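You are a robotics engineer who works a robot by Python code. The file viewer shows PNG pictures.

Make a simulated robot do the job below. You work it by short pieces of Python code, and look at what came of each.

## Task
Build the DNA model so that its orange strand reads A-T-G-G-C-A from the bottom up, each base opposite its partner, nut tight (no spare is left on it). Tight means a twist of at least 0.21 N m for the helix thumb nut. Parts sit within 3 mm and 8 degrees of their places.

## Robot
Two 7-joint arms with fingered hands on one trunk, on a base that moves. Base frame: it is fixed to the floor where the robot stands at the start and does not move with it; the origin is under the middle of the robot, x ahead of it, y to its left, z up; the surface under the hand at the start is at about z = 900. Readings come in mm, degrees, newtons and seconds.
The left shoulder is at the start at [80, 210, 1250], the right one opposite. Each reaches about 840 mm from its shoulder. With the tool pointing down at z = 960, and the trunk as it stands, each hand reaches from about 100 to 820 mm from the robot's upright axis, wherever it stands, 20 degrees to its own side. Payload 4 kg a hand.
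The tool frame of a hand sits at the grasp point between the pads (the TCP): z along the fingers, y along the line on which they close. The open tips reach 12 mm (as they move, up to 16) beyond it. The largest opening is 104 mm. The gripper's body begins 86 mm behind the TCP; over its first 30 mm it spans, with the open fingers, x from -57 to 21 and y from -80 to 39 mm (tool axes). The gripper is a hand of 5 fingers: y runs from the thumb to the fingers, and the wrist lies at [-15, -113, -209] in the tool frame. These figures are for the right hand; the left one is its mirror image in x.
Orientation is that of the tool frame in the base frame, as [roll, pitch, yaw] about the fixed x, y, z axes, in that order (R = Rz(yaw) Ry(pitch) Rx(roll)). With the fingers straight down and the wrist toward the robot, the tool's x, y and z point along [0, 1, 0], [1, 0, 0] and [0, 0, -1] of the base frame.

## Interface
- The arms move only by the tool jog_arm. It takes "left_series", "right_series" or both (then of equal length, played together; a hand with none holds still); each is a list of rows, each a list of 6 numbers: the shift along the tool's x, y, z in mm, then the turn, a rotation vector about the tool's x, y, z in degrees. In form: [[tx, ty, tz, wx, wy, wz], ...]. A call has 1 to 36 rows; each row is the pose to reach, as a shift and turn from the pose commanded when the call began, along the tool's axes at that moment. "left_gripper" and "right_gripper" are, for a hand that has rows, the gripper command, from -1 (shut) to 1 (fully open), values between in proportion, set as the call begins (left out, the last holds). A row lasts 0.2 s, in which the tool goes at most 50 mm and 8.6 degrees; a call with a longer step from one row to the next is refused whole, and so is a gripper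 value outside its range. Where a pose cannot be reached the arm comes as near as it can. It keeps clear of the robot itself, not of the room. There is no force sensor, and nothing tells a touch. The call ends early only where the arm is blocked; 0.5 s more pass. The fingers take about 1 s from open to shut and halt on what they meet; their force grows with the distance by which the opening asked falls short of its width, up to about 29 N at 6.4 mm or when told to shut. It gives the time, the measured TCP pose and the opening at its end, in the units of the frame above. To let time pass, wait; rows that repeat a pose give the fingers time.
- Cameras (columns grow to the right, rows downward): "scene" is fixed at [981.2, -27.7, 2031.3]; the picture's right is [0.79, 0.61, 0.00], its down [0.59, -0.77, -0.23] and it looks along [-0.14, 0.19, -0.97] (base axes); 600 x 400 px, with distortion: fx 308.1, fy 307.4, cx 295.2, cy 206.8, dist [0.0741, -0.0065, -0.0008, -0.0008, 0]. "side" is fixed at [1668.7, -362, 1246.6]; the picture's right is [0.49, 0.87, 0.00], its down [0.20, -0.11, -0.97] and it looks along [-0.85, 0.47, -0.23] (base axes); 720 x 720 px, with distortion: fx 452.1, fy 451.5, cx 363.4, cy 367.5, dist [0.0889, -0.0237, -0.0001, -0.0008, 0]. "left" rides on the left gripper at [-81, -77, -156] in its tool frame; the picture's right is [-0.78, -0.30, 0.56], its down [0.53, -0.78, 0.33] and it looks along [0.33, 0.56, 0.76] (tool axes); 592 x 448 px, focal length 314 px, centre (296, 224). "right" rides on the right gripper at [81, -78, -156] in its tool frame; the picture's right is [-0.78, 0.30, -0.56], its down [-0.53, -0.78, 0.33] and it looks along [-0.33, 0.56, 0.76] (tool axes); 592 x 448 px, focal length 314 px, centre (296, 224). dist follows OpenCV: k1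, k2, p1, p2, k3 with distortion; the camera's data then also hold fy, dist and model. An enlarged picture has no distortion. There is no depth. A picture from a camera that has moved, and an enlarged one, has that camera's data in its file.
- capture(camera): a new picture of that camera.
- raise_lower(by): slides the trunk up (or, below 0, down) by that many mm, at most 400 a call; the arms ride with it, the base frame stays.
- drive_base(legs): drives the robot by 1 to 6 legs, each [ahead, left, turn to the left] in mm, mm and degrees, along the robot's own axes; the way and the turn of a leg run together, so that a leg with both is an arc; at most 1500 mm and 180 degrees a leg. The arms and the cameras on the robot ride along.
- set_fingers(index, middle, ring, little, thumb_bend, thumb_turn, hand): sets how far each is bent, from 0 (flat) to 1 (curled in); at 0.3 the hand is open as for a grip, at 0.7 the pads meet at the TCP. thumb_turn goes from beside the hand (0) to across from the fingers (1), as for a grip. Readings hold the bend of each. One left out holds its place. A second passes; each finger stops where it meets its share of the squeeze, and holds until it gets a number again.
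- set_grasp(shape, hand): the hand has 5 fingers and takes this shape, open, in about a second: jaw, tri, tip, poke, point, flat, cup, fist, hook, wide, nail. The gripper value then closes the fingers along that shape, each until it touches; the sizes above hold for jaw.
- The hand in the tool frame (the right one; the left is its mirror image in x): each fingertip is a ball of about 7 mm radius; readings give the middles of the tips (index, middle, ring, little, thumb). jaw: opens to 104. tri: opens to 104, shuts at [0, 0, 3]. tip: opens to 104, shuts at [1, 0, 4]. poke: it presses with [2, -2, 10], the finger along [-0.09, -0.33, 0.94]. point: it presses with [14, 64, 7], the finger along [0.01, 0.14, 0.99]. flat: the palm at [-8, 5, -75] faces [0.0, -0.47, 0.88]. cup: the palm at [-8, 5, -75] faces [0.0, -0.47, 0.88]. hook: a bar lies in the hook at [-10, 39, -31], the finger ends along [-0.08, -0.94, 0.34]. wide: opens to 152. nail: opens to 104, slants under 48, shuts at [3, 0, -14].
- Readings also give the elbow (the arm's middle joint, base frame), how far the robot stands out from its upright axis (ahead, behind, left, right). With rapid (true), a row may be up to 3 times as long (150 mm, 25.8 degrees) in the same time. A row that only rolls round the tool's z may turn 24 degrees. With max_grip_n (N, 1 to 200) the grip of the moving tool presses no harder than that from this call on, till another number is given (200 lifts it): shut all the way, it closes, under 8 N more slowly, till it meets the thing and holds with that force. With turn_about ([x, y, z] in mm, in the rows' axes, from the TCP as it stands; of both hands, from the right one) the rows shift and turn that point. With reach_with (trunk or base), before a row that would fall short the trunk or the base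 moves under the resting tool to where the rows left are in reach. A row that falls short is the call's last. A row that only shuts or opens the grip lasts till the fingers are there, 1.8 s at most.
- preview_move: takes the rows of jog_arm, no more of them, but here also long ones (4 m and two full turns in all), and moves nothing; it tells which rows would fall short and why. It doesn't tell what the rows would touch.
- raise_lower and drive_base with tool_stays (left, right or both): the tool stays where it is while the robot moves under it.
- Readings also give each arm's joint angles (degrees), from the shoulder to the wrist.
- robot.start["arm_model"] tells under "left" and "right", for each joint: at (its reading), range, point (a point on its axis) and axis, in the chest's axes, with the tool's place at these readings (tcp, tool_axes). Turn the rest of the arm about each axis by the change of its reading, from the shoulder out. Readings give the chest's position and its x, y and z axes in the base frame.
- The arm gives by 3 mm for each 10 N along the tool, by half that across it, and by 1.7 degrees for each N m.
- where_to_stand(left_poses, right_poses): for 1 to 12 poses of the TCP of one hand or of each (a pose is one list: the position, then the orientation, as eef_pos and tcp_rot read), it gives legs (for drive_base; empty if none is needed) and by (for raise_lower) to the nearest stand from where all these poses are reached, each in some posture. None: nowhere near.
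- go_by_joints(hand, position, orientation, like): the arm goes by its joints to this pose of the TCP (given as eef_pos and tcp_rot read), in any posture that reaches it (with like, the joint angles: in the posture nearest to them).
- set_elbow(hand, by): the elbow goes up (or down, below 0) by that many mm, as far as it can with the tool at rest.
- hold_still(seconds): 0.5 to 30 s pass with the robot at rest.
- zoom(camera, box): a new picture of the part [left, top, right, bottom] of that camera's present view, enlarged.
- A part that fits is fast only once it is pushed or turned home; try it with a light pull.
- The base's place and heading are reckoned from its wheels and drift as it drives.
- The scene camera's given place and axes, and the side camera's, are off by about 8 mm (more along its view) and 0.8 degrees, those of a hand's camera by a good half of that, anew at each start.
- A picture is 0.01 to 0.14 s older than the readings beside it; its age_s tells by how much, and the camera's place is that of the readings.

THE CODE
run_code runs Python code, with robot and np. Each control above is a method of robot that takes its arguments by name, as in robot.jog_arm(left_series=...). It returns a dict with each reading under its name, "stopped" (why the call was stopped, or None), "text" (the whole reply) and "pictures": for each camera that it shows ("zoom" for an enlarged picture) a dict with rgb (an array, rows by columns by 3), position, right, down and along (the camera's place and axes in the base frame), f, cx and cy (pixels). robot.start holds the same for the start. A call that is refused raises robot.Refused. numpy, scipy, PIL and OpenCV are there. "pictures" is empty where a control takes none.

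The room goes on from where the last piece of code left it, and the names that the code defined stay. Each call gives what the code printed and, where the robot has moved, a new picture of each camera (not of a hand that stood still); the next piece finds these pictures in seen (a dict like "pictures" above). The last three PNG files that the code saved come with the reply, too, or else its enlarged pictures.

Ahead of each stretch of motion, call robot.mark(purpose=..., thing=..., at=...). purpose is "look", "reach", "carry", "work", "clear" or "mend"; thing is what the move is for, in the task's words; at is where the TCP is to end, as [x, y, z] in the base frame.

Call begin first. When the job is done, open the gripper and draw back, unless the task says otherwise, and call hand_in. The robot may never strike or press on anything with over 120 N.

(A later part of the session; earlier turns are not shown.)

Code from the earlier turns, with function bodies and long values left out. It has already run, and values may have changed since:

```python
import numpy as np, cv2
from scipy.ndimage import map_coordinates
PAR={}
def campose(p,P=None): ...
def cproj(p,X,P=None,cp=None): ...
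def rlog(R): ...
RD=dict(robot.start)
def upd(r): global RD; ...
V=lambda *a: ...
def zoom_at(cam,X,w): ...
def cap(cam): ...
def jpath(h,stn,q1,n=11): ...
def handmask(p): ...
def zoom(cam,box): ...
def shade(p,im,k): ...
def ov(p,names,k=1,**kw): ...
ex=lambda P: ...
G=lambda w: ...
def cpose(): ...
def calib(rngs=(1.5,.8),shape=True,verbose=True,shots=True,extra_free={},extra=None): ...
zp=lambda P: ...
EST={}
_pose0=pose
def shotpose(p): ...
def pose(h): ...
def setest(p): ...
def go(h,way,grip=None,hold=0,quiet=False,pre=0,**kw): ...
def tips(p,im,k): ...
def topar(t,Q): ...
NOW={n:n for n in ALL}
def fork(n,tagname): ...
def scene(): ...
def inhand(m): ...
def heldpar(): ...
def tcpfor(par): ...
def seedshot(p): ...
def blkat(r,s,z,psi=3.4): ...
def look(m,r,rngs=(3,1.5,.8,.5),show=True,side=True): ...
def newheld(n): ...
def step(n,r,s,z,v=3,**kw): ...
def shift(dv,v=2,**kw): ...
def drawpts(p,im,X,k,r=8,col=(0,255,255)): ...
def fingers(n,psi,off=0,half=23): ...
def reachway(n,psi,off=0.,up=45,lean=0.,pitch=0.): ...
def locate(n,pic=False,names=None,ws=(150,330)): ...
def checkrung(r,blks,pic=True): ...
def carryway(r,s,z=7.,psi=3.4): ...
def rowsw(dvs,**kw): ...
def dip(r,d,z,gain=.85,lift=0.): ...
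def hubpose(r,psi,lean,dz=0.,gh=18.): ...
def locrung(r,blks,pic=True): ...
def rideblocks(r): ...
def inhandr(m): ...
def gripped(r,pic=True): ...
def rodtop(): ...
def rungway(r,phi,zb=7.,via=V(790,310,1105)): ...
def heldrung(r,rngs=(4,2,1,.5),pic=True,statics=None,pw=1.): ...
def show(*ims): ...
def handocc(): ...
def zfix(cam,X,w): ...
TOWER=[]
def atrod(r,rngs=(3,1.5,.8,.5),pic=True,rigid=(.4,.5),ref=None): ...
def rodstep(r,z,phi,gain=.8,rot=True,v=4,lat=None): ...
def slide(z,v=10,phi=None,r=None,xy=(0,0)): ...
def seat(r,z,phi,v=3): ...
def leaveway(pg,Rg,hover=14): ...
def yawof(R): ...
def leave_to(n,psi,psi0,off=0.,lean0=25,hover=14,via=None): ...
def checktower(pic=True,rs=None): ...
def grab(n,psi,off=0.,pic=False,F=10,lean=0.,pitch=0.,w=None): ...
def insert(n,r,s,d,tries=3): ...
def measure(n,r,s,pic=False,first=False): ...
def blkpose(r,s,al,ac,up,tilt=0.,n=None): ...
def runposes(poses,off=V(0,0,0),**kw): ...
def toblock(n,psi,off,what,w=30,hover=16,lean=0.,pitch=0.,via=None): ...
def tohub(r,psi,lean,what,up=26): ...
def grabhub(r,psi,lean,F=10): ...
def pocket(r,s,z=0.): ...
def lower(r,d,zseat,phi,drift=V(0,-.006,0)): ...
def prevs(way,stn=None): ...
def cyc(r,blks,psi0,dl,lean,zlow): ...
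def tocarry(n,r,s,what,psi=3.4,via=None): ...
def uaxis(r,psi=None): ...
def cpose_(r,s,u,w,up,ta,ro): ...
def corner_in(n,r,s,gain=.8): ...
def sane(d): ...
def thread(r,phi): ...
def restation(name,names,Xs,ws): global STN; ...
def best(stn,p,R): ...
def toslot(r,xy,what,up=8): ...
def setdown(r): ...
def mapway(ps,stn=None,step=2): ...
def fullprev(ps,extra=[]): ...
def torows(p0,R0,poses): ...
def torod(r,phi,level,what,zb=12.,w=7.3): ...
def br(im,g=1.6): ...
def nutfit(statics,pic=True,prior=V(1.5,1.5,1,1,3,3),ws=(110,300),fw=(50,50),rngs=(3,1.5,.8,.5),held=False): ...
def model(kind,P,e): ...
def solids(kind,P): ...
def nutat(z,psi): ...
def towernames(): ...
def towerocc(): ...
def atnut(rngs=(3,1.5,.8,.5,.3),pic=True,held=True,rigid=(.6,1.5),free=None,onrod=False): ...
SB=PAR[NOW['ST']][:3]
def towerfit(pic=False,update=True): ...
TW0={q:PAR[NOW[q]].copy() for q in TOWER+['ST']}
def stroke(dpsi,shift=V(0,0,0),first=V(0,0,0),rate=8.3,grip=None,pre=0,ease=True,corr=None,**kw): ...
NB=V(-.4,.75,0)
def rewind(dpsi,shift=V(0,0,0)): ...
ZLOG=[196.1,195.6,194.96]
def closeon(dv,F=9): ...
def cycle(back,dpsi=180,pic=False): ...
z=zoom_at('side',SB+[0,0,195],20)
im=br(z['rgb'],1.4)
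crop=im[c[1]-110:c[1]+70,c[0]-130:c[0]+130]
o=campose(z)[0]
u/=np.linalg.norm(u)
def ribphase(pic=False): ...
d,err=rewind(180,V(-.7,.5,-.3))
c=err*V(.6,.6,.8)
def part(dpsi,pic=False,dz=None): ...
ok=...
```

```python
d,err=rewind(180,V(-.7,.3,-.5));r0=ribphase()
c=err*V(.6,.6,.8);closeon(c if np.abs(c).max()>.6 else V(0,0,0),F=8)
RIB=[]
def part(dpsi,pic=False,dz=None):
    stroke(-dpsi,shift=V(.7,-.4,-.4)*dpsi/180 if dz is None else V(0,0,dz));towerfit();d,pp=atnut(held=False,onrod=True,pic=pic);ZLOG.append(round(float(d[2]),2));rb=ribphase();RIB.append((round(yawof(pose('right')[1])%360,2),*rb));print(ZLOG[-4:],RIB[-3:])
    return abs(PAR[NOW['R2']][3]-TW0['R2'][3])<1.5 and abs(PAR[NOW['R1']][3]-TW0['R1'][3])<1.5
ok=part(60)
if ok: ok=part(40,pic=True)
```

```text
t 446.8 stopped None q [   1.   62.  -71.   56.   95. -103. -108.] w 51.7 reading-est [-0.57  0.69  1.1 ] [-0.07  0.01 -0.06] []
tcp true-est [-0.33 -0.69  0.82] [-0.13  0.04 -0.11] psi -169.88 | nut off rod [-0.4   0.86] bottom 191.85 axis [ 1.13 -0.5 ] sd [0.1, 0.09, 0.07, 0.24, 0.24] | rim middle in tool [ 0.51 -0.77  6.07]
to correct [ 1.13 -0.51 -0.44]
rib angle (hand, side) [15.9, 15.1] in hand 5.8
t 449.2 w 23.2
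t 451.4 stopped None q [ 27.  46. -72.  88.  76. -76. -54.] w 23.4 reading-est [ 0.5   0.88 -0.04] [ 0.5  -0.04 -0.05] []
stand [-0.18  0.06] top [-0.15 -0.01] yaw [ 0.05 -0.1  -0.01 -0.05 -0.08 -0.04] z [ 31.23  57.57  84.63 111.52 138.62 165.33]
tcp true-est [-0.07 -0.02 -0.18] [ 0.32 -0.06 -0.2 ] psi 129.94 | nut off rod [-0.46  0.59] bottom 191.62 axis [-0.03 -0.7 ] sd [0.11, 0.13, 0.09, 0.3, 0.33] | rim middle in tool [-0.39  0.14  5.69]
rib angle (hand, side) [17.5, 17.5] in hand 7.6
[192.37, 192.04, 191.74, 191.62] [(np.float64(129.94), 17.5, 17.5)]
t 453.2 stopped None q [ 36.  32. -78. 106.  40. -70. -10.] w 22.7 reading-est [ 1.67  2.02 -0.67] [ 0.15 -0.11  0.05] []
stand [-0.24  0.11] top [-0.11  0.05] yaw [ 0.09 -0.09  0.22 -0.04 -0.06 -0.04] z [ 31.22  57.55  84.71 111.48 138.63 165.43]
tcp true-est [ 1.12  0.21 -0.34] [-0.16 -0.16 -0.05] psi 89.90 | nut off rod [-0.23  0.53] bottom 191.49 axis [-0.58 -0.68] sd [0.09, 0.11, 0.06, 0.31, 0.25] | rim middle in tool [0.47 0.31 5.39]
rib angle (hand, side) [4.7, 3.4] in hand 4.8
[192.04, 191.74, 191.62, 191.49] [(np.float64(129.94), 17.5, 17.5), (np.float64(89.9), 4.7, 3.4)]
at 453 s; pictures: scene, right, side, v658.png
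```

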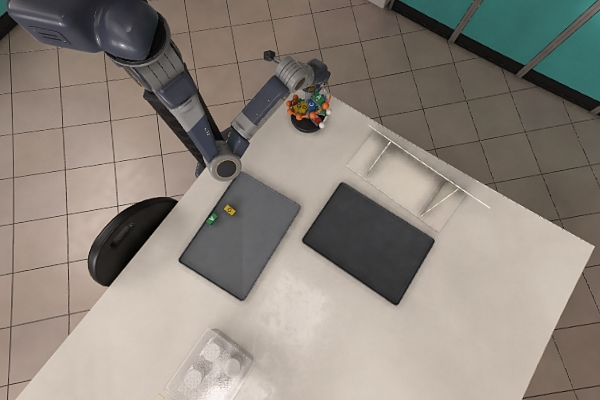

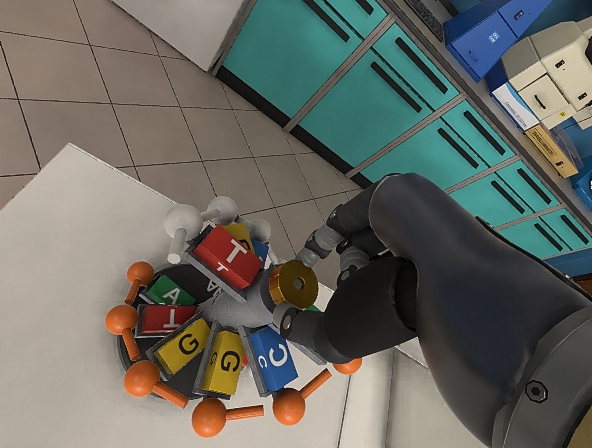

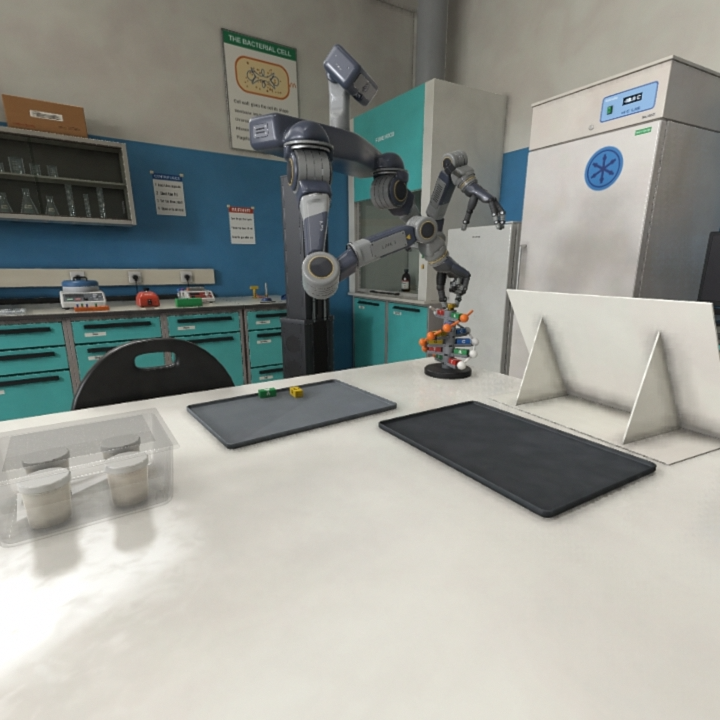

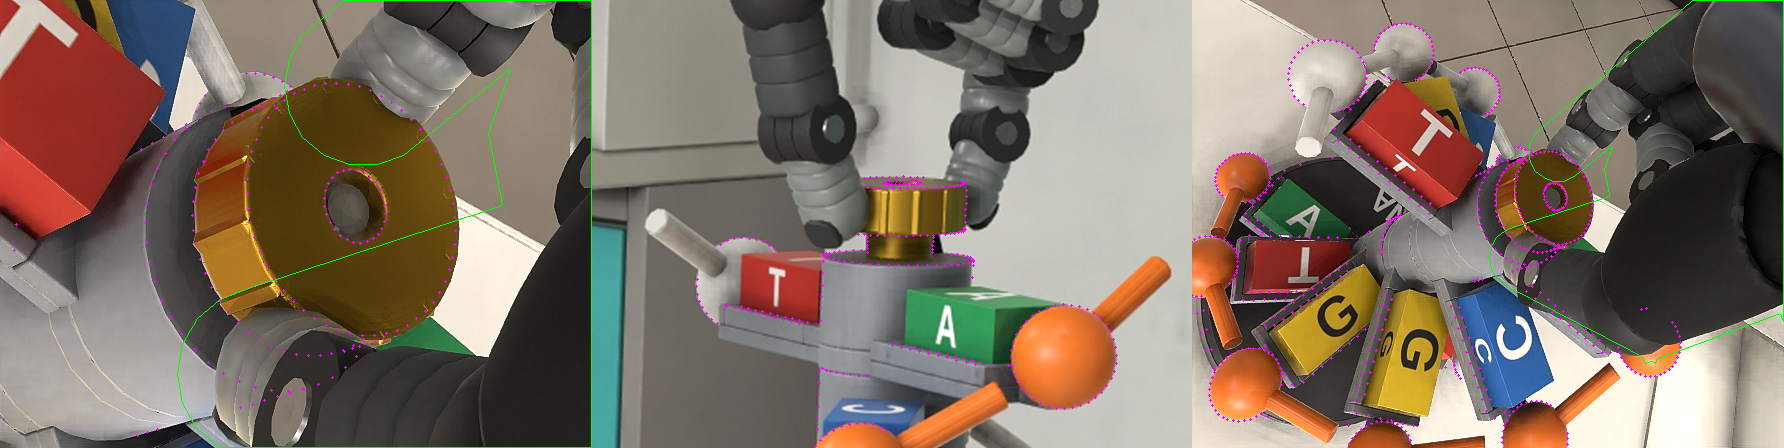

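```python
ok=part(35)
slip=abs((RIB[-1][1]-RIB[-1][0]-5.5+15)%30-15)
print('slip',slip)
if ok and slip<4: ok=part(35,pic=True)
```

```text
t 454.7 stopped None q [ 27.  21. -76. 111.   2. -79.  28.] w 24.2 reading-est [ 1.31  1.17 -0.95] [ 0.12 -0.02  0.29] []
stand [-0.25  0.11] top [-0.17  0.09] yaw [ 0.05 -0.07  0.18  0.02 -0.06 -0.05] z [ 31.24  57.53  84.69 111.58 138.63 165.35]
tcp true-est [-0.51  0.41 -0.32] [-0.06 -0.01  0.19] psi 55.10 | nut off rod [-0.34  0.47] bottom 191.34 axis [-0.71 -0.3 ] sd [0.11, 0.1, 0.05, 0.29, 0.25] | rim middle in tool [-0.31 -0.08  5.12]
rib angle (hand, side) [2.2, 1.3] in hand 7.1
[191.74, 191.62, 191.49, 191.34] [(np.float64(129.94), 17.5, 17.5), (np.float64(89.9), 4.7, 3.4), (np.float64(55.1), 2.2, 1.3)]
slip 1.6000000000000014
t 456.4 stopped None q [   1.   26.  -66.  104.  -16. -102.   68.] w 24.4 reading-est [ 1.19 -1.35  0.05] [ 0.21 -0.3  -0.2 ] []
stand [-0.24  0.13] top [-0.12  0.19] yaw [ 0.06 -0.09  0.23 -0.04 -0.47 -1.04] z [ 31.31  57.54  84.7  111.51 138.61 165.3 ]
tcp true-est [ 0.1  -0.25 -0.54] [-0.12 -0.21 -0.31] psi 19.80 | nut off rod [-0.19  0.79] bottom 191.16 axis [-0.94  1.28] sd [0.13, 0.11, 0.07, 0.29, 0.31] | rim middle in tool [0.18 0.38 4.71]
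rib angle (hand, side) [28.7, 24.6] in hand 8.9
[191.62, 191.49, 191.34, 191.16] [(np.float64(89.9), 4.7, 3.4), (np.float64(55.1), 2.2, 1.3), (np.float64(19.8), 28.7, 24.6)]
at 456 s; pictures: scene, right, side, v687.png
```

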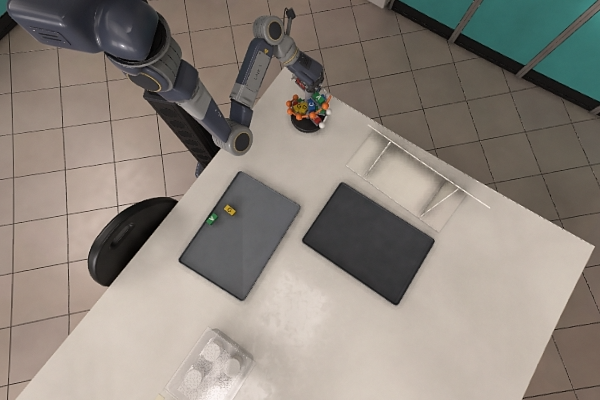

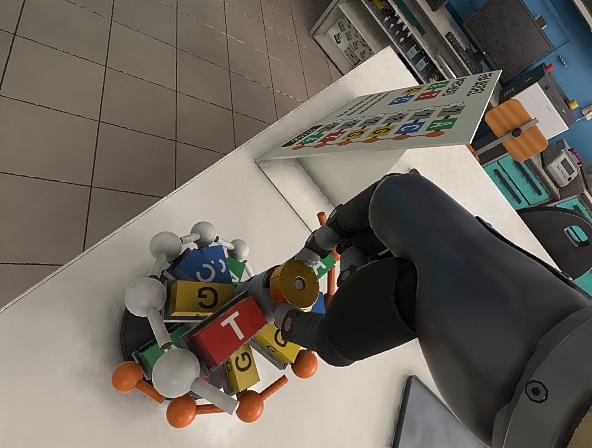

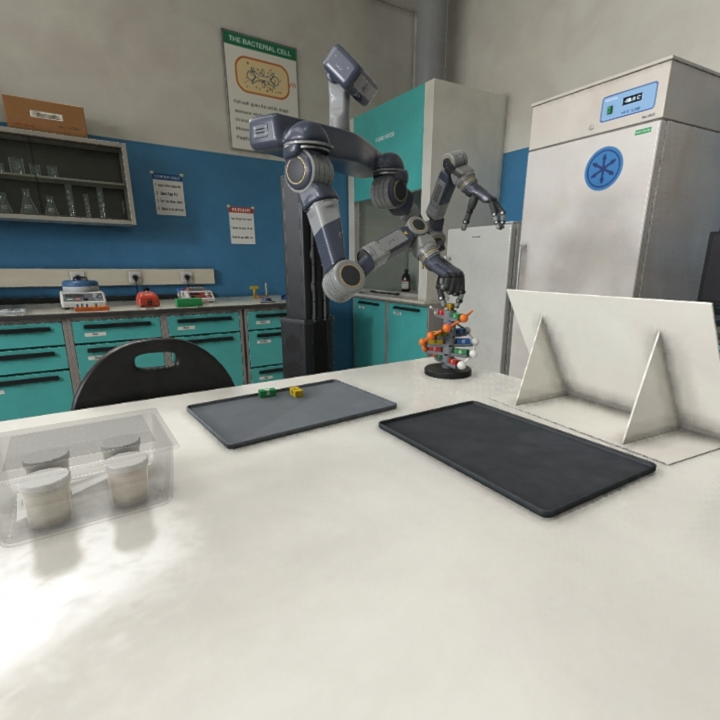

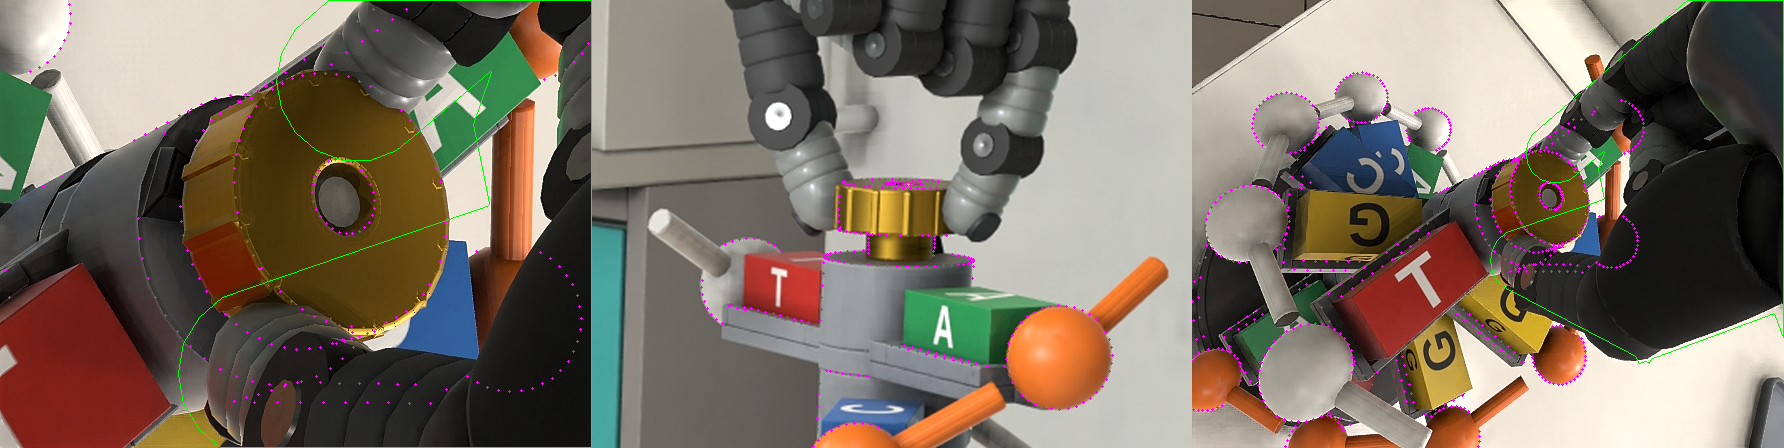

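```python
d,err=rewind(80,V(-.3,0,.6));r0=ribphase()
c=err*V(.7,.7,.8);closeon(c if np.abs(c).max()>.6 else V(0,0,0),F=18)
towerfit();d,pp=atnut(held=False,onrod=True,pic=False);rb=ribphase();RIB.append((round(yawof(pose('right')[1])%360,2),*rb))
ok=part(20,pic=True,dz=0);print(RD['right_fingertips'][0],RD['right_fingertips'][4])
```

```text
t 459.1 stopped None q [ 35.  36. -77. 102.  50. -69. -22.] w 52.2 reading-est [-1.5   0.44  1.59] [0.08 0.09 0.51] []
tcp true-est [-1.75 -0.04  0.48] [-0.06  0.06  0.38] psi 100.17 | nut off rod [-0.36  0.78] bottom 191.35 axis [-0.58 -1.07] sd [0.08, 0.09, 0.05, 0.24, 0.22] | rim middle in tool [-1.52  0.3   5.6 ]
to correct [1.44 0.22 0.09]
rib angle (hand, side) [26.4, 25.2] in hand 16.2
t 460.3 w 31.1
stand [-0.24  0.11] top [-0.15  0.06] yaw [ 0.04 -0.13  0.02 -0.07 -0.47 -0.94] z [ 31.16  57.58  84.68 111.47 138.6  165.26]
tcp true-est [-0.51 -0.66  0.58] [ 0.1   0.09 -0.11] psi 100.05 | nut off rod [-0.39  0.65] bottom 191.25 axis [-0.59 -1.01] sd [0.09, 0.11, 0.06, 0.29, 0.24] | rim middle in tool [-1.07  0.7   6.37]
rib angle (hand, side) [25.9, 25.9] in hand 15.8
t 461.7 stopped None q [ 37.  28. -80. 108.  29. -70.   1.] w 24.2 reading-est [0.53 0.52 0.27] [0.35 0.07 0.25] []
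stand [-0.24  0.1 ] top [-0.14  0.07] yaw [ 0.03 -0.12  0.18 -0.09 -0.69 -1.39] z [ 31.28  57.53  84.68 111.48 138.57 165.25]
tcp true-est [-0.13  0.67 -0.48] [ 0.21 -0.05  0.01] psi 80.07 | nut off rod [-0.33  0.63] bottom 191.17 axis [-0.68 -0.66] sd [0.09, 0.1, 0.06, 0.3, 0.24] | rim middle in tool [-1.3   0.41  5.95]
rib angle (hand, side) [9.3, 10.0] in hand 19.2
[191.49, 191.34, 191.16, 191.17] [(np.float64(19.8), 28.7, 24.6), (np.float64(100.05), 25.9, 25.9), (np.float64(80.07), 9.3, 10.0)]
[0.4, 18.7, 3.9] [-1.0, -19.8, 3.6]
at 462 s; pictures: scene, right, side, v717.png
```

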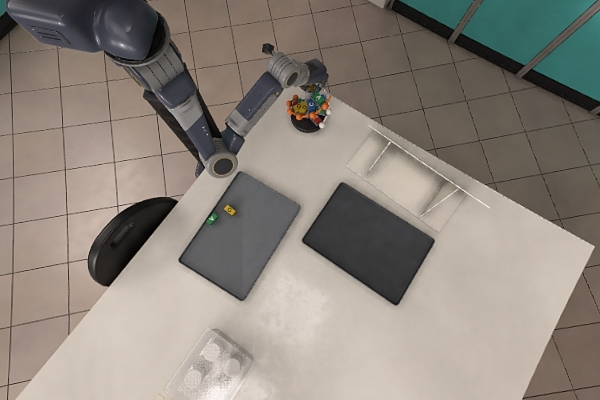

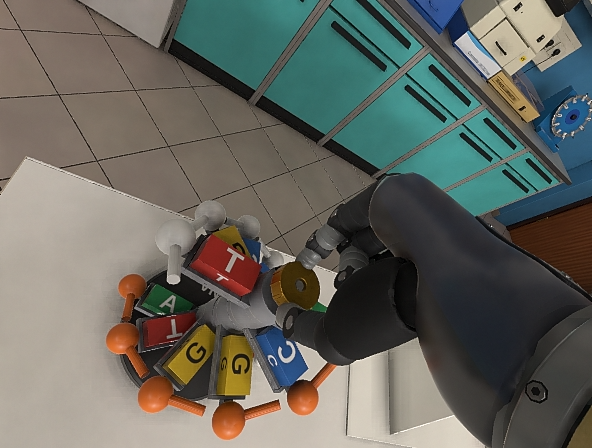

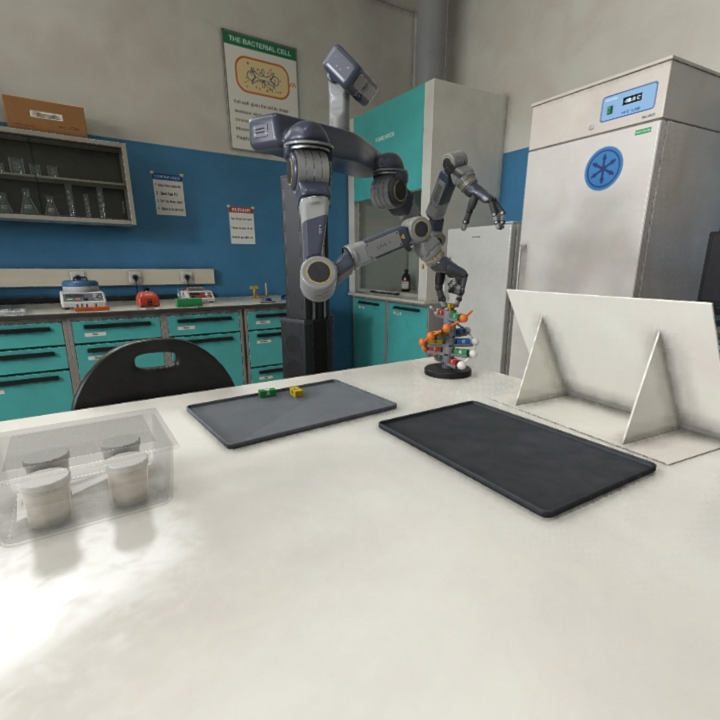

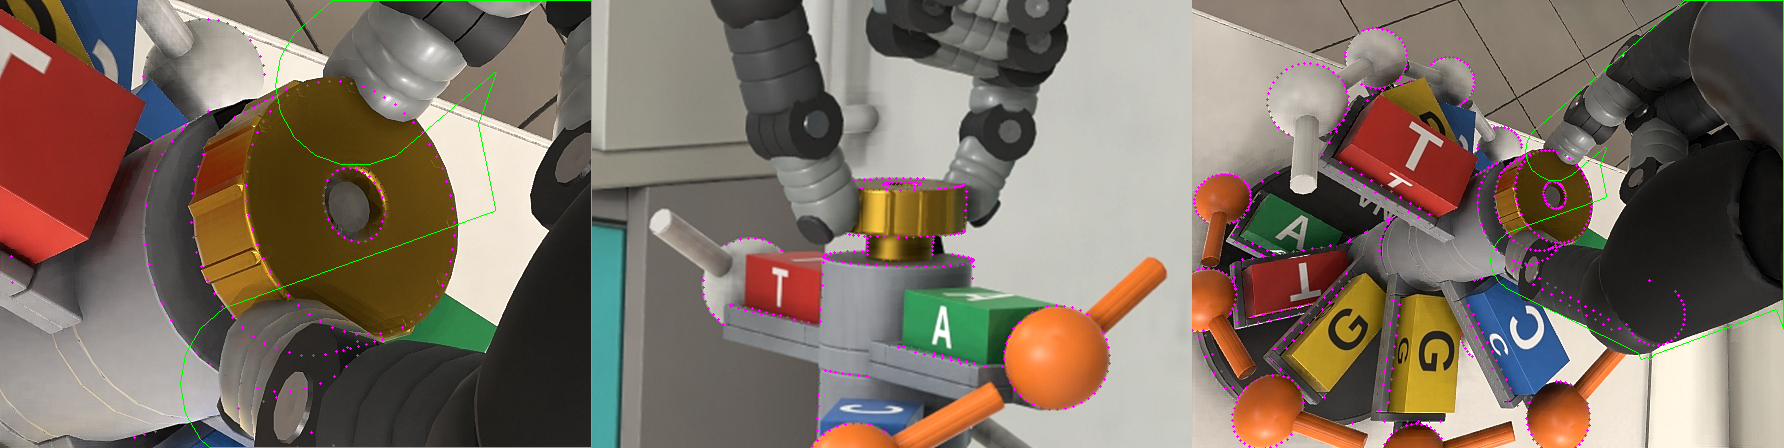

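```python
ok=part(25,pic=True,dz=-.2);print(RD['right_fingertips'][0],RD['right_fingertips'][4])
```

```text
t 463.0 stopped None q [ 27.  20. -76. 111.   3. -79.  28.] w 24.2 reading-est [1.26 0.08 0.85] [-0.04  0.44  0.43] []
stand [-0.22  0.08] top [-0.12  0.07] yaw [-0.17 -0.25 -0.03 -0.2  -1.05 -2.01] z [ 31.18  57.55  84.67 111.51 138.54 165.21]
tcp true-est [ 0.53  0.51 -0.15] [-0.13  0.45  0.1 ] psi 55.15 | nut off rod [-0.34  0.61] bottom 191.11 axis [-0.98 -0.13] sd [0.11, 0.11, 0.05, 0.3, 0.25] | rim middle in tool [-1.14  0.26  5.64]
rib angle (hand, side) [17.7, 15.9] in hand 22.5
[191.34, 191.16, 191.17, 191.11] [(np.float64(100.05), 25.9, 25.9), (np.float64(80.07), 9.3, 10.0), (np.float64(55.15), 17.7, 15.9)]
[-0.2, 18.5, 3.9] [-1.0, -19.8, 3.6]
at 463 s; pictures: scene, right, side, v732.png
```

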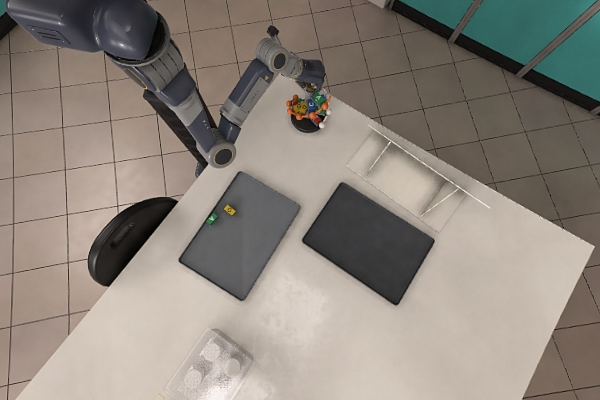

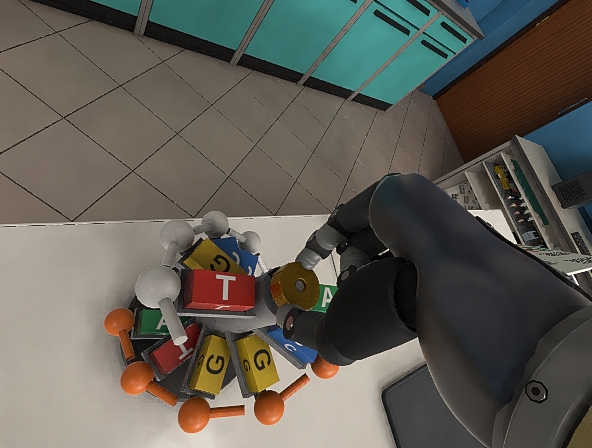

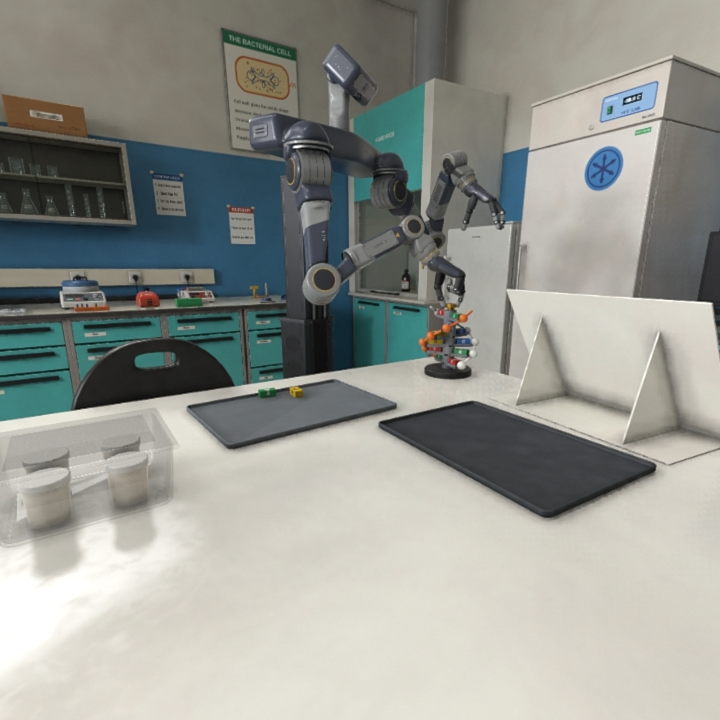

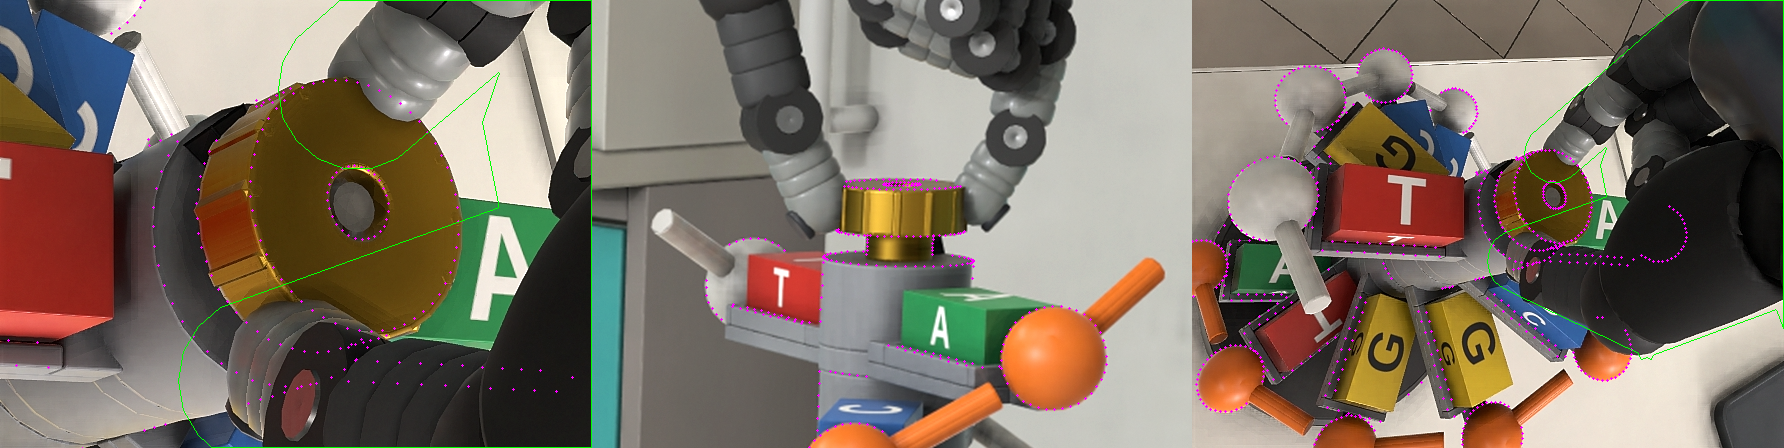

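```python
ok=part(20,pic=True,dz=-.1);print(RD['right_fingertips'][0],RD['right_fingertips'][4])
```

```text
t 464.1 stopped None q [ 13.  22. -72. 109. -11. -90.  52.] w 24.3 reading-est [ 0.95 -0.94  1.3 ] [0.03 0.04 0.33] []
stand [-0.23  0.08] top [-0.11  0.08] yaw [-0.2  -0.34 -0.09 -0.28 -1.32 -2.47] z [ 31.33  57.54  84.67 111.49 138.49 165.16]
tcp true-est [0.37 0.16 0.13] [-0.16 -0.16  0.1 ] psi 35.27 | nut off rod [-0.3   0.53] bottom 191.05 axis [-0.85  0.25] sd [0.11, 0.09, 0.06, 0.28, 0.27] | rim middle in tool [-1.2   0.26  5.73]
rib angle (hand, side) [28.9, 27.4] in hand 23.6
[191.16, 191.17, 191.11, 191.05] [(np.float64(80.07), 9.3, 10.0), (np.float64(55.15), 17.7, 15.9), (np.float64(35.27), 28.9, 27.4)]
[-0.4, 19.8, 4.4] [-1.0, -19.8, 3.6]
at 464 s; pictures: scene, right, side, v747.png
```

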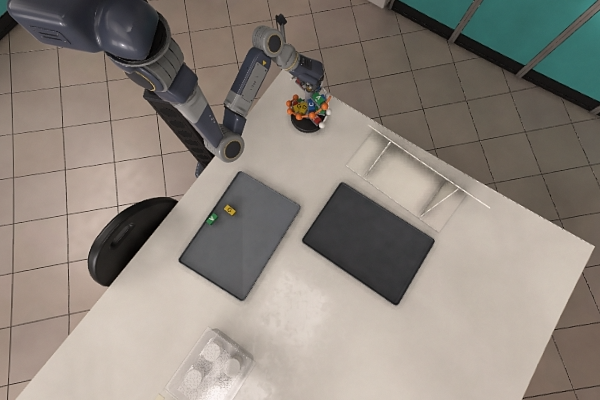

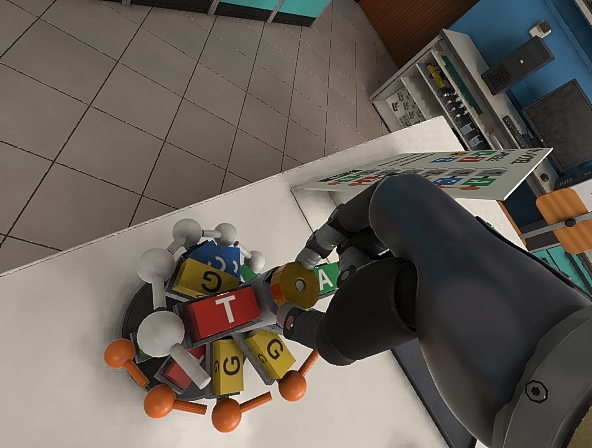

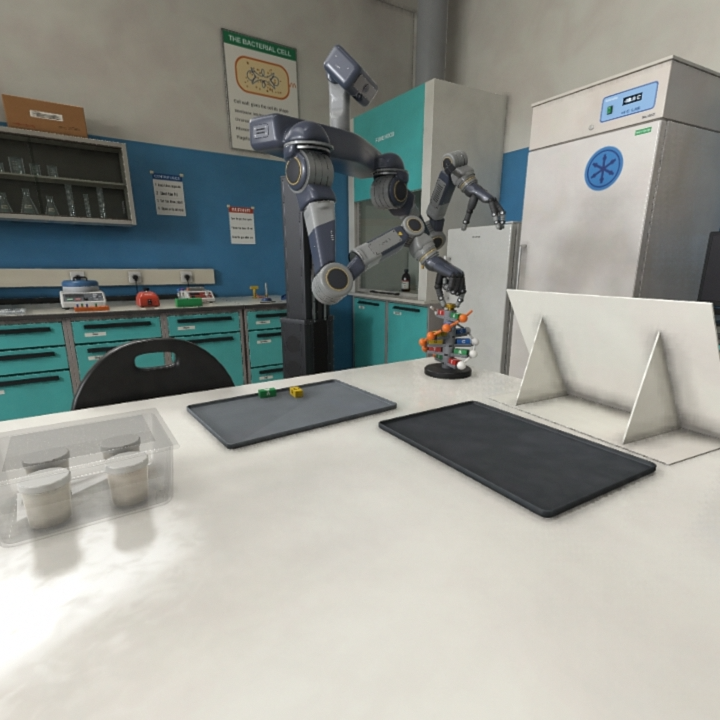

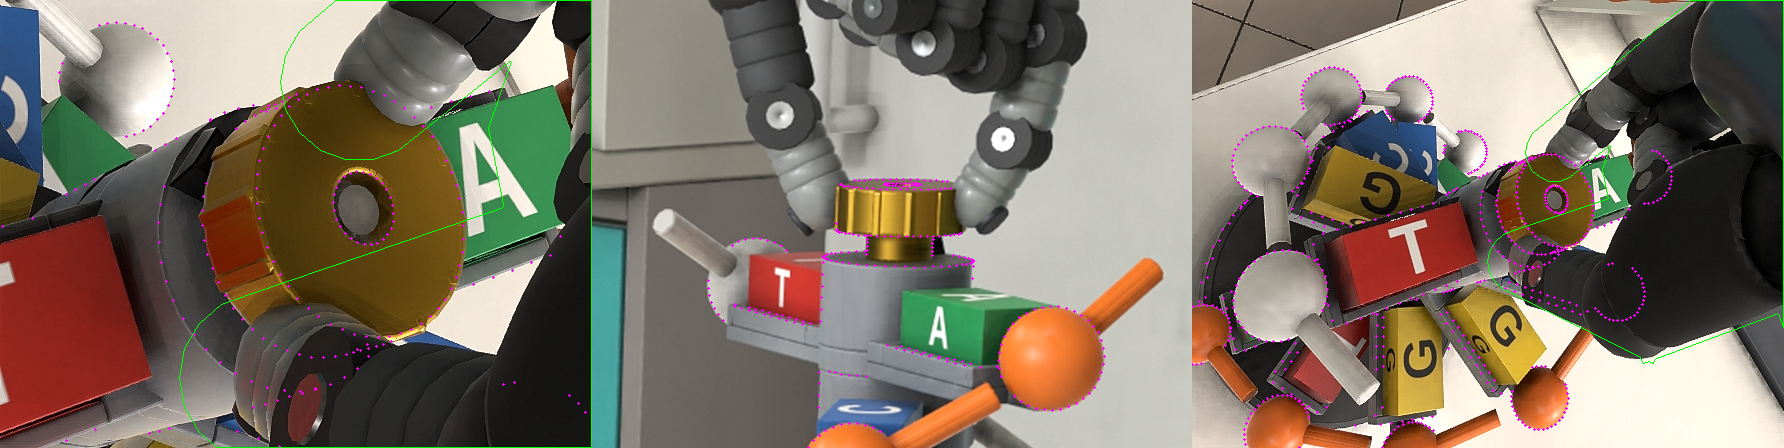

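```python
ok=part(25,pic=True,dz=-.1);print(RD['right_fingertips'][0],RD['right_fingertips'][4])
```

```text
t 465.5 stopped None q [  -6.   28.  -62.  100.  -16. -108.   77.] w 23.9 reading-est [1.4  0.42 0.28] [0.16 0.09 0.33] []
stand [-0.22  0.06] top [-0.07  0.1 ] yaw [-0.43 -0.51 -0.26 -0.47 -1.7  -3.1 ] z [ 31.21  57.55  84.66 111.47 138.48 165.1 ]
tcp true-est [ 0.39  0.72 -0.29] [-0.11  0.01  0.1 ] psi 10.37 | nut off rod [-0.39  0.57] bottom 190.93 axis [-0.28  0.54] sd [0.12, 0.1, 0.06, 0.28, 0.28] | rim middle in tool [-1.89  0.3   5.47]
rib angle (hand, side) [6.1, 7.1] in hand 25.7
[191.17, 191.11, 191.05, 190.93] [(np.float64(55.15), 17.7, 15.9), (np.float64(35.27), 28.9, 27.4), (np.float64(10.37), 6.1, 7.1)]
[-0.4, 19.8, 4.4] [-2.3, -19.1, 2.1]
at 465 s; pictures: scene, right, side, v762.png
```

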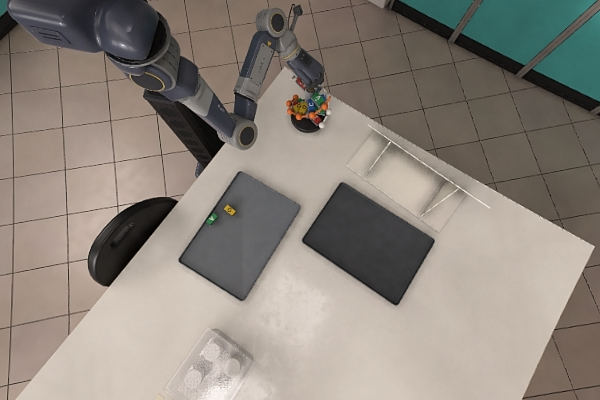

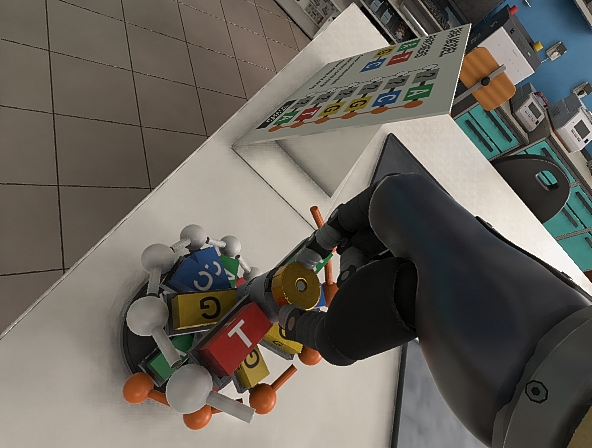

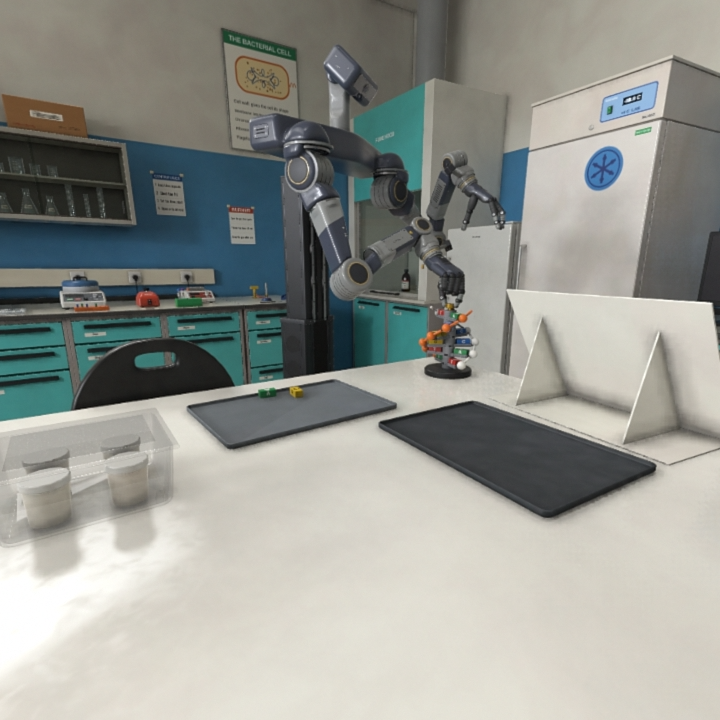

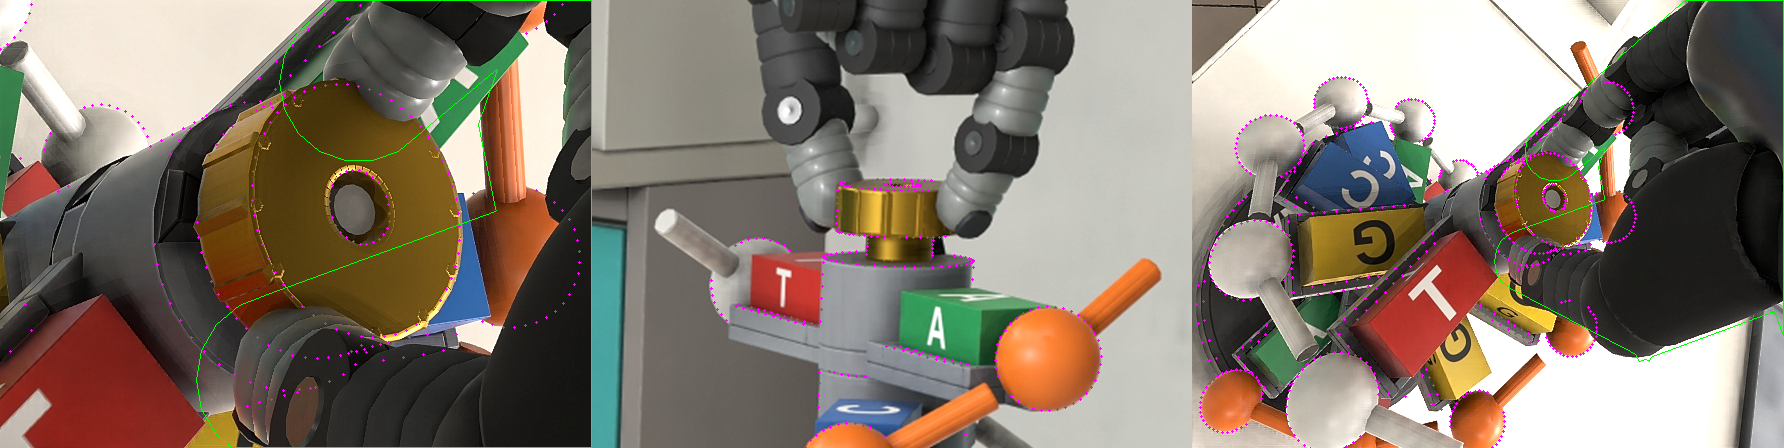

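```python
def handyaw(n=3):
    out=[]
    for i in range(n):
        d,pp=atnut(held=False,onrod=True,pic=False,rngs=(1.5,.8,.5,.3));p,R=pose('right');out.append((yawof(R),*p))
    return np.mean(out,0),np.std(out,0)
import io,contextlib
def quiet(f,*a,**k):
    with contextlib.redirect_stdout(io.StringIO()): return f(*a,**k)
quiet(towerfit);a,sa=quiet(handyaw);Ra=pose('right')[1];ta=[PAR[NOW[q]][3] for q in TOWER];ra=ribphase();picA=cap('right')['rgb'].copy();rdA=yawof(_pose0('right')[1])
go('right',[],grip=G(52),pre=1,quiet=True)
quiet(towerfit);b,sb=quiet(handyaw);Rb=pose('right')[1];tb=[PAR[NOW[q]][3] for q in TOWER];rb=ribphase();picB=cap('right')['rgb'].copy()
print('hand yaw, xyz before',a,sa,'after',b,sb,'diff',b-a,'rot',np.degrees(rlog(Rb@Ra.T)),'reading',yawof(_pose0('right')[1])-rdA);print('tower',np.array(tb)-ta)
```

```text
rib angle (hand, side) [5.4, 7.9] in hand 25.0
rib angle (hand, side) [6.0, 4.7] in hand 25.7
hand yaw, xyz before [  10.43  635.26  504.92 1107.82] [0. 0. 0. 0.] after [  10.32  634.71  504.35 1107.37] [0.   0.01 0.   0.02] diff [-0.11 -0.54 -0.57 -0.46] rot [-0.06 -0.04 -0.12] reading -0.1945841963570114
tower [-0.05 -0.05 -0.08 -0.04  0.04  0.13]
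at 467 s; pictures: scene, right, side, 1800_zoom.png, 1801_zoom.png, 1802_zoom.png
```

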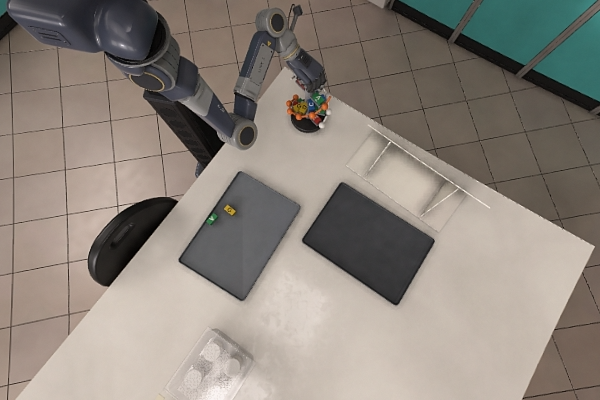

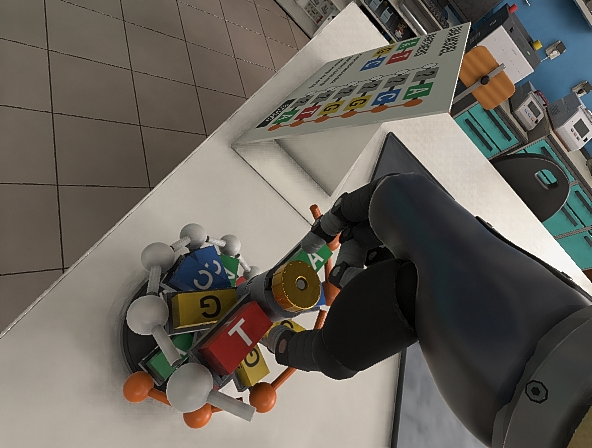

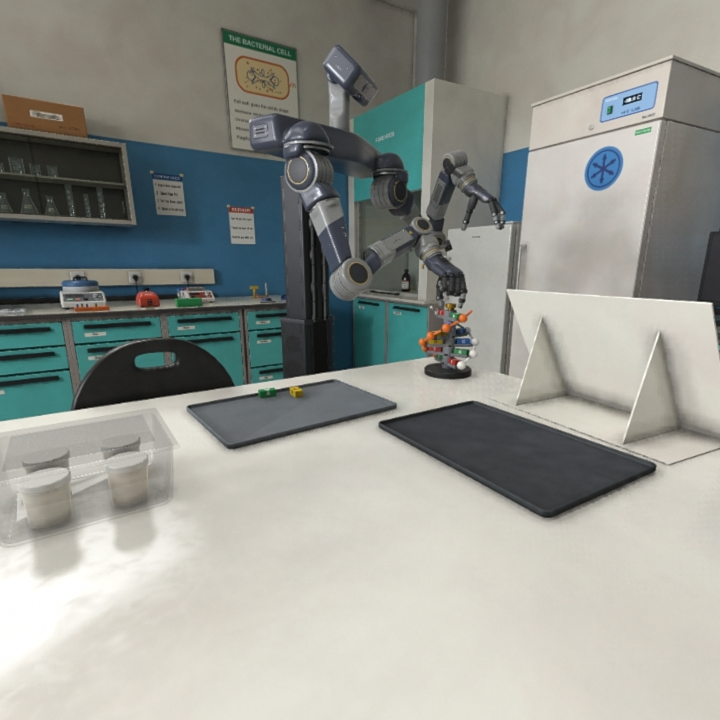

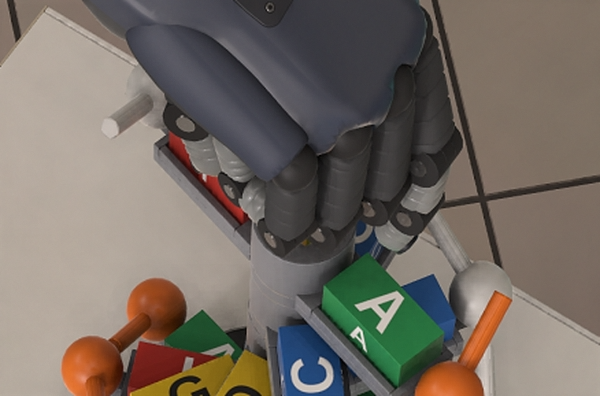

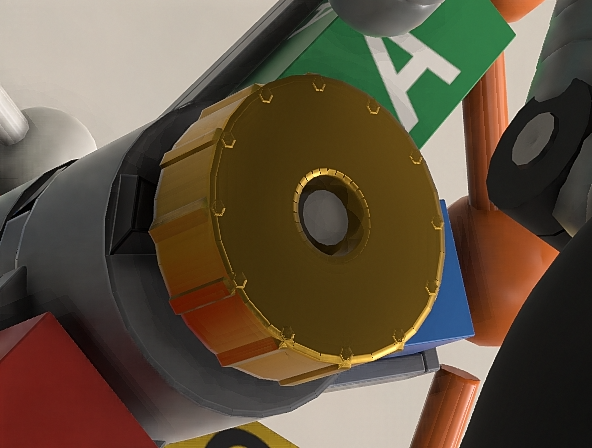

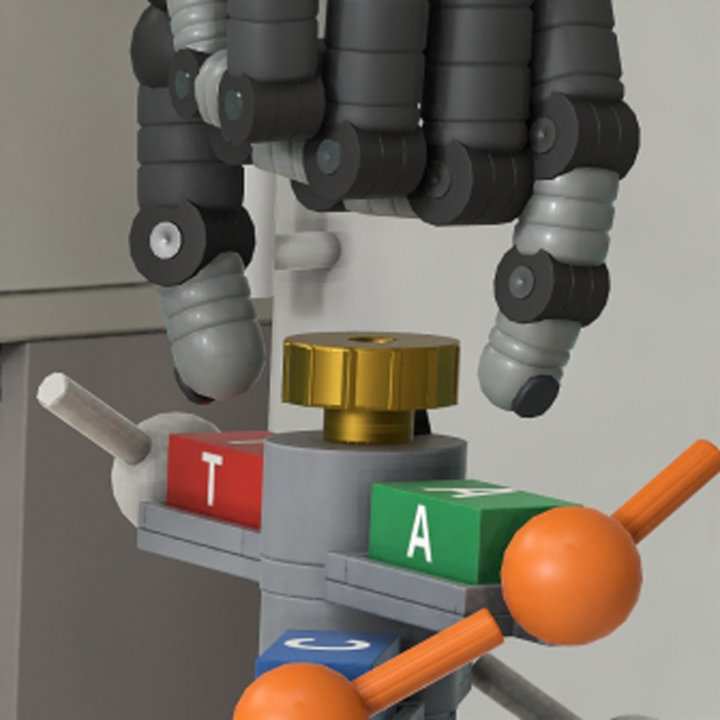

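```python
d,err=rewind(100,V(.9,.3,.3));r0=ribphase()
c=err*V(.7,.7,.8)
p0,R0=pose('right');upd(robot.jog_arm(right_series=torows(p0,R0,[(p0+c,R0)]*6),right_gripper=-1,max_grip_n=28));EST.update(p=p0+c,R=R0,t=RD['t']);print(RD['right_width'],RD['right_fingertips'][0],RD['right_fingertips'][4])
towerfit();d,pp=atnut(held=False,onrod=True,pic=False);rb=ribphase();RIB.append((round(yawof(pose('right')[1])%360,2),*rb))
ok=part(30,pic=True,dz=-.1);print(RD['right_fingertips'][0],RD['right_fingertips'][4])
```

```text
t 469.3 stopped None q [ 34.  39. -76.  98.  61. -70. -33.] w 52.1 reading-est [2.22 0.18 0.55] [ 0.53  0.12 -0.12] []
tcp true-est [ 1.32 -1.15  0.76] [ 0.28 -0.07 -0.19] psi 110.14 | nut off rod [-0.24  0.73] bottom 191.21 axis [-0.32 -1.29] sd [0.08, 0.09, 0.06, 0.23, 0.24] | rim middle in tool [1.57 0.83 5.87]
to correct [-1.84  0.03 -0.17]
rib angle (hand, side) [5.7, 3.3] in hand 15.6
26.8 [1.7, 19.4, 3.3] [-0.3, -19.4, 2.4]
stand [-0.2   0.06] top [-0.11 -0.06] yaw [-0.37 -0.53 -0.26 -0.5  -1.66 -2.84] z [ 31.16  57.51  84.57 111.4  138.47 165.06]
tcp true-est [ 0.75  0.14 -0.39] [ 0.14 -0.05 -0.17] psi 109.98 | nut off rod [-0.38  0.62] bottom 191.01 axis [-0.36 -1.09] sd [0.09, 0.11, 0.07, 0.31, 0.27] | rim middle in tool [1.3  0.47 5.52]
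rib angle (hand, side) [5.1, 3.8] in hand 15.1
t 472.4 stopped None q [ 36.  28. -79. 109.  29. -71.   1.] w 9.8 reading-est [-7.49  1.15  2.63] [0.18 0.56 0.44] []
stand [1.44 1.52] top [1.65 1.72] yaw [-0.83 -1.89 -1.69  0.49 -2.69 -4.2 ] z [ 30.37  57.72  85.52 112.72 138.43 165.41]
tcp true-est [ 1.42 -1.17  1.44] [ 0.08  0.36 -0.4 ] psi 79.56 | nut off rod [-0.61  0.05] bottom 191.61 axis [-1.41  0.6 ] sd [0.21, 0.17, 0.13, 0.52, 0.55] | rim middle in tool [1.56 2.04 6.38]
rib angle (hand, side) [22.6, 20.6] in hand 3.0
[191.11, 191.05, 190.93, 191.61] [(np.float64(10.37), 6.1, 7.1), (np.float64(109.98), 5.1, 3.8), (np.float64(79.56), 22.6, 20.6)]
[2.0, 8.6, 2.7] [1.5, -8.5, 3.7]
at 472 s; pictures: scene, right, side, v824.png
```

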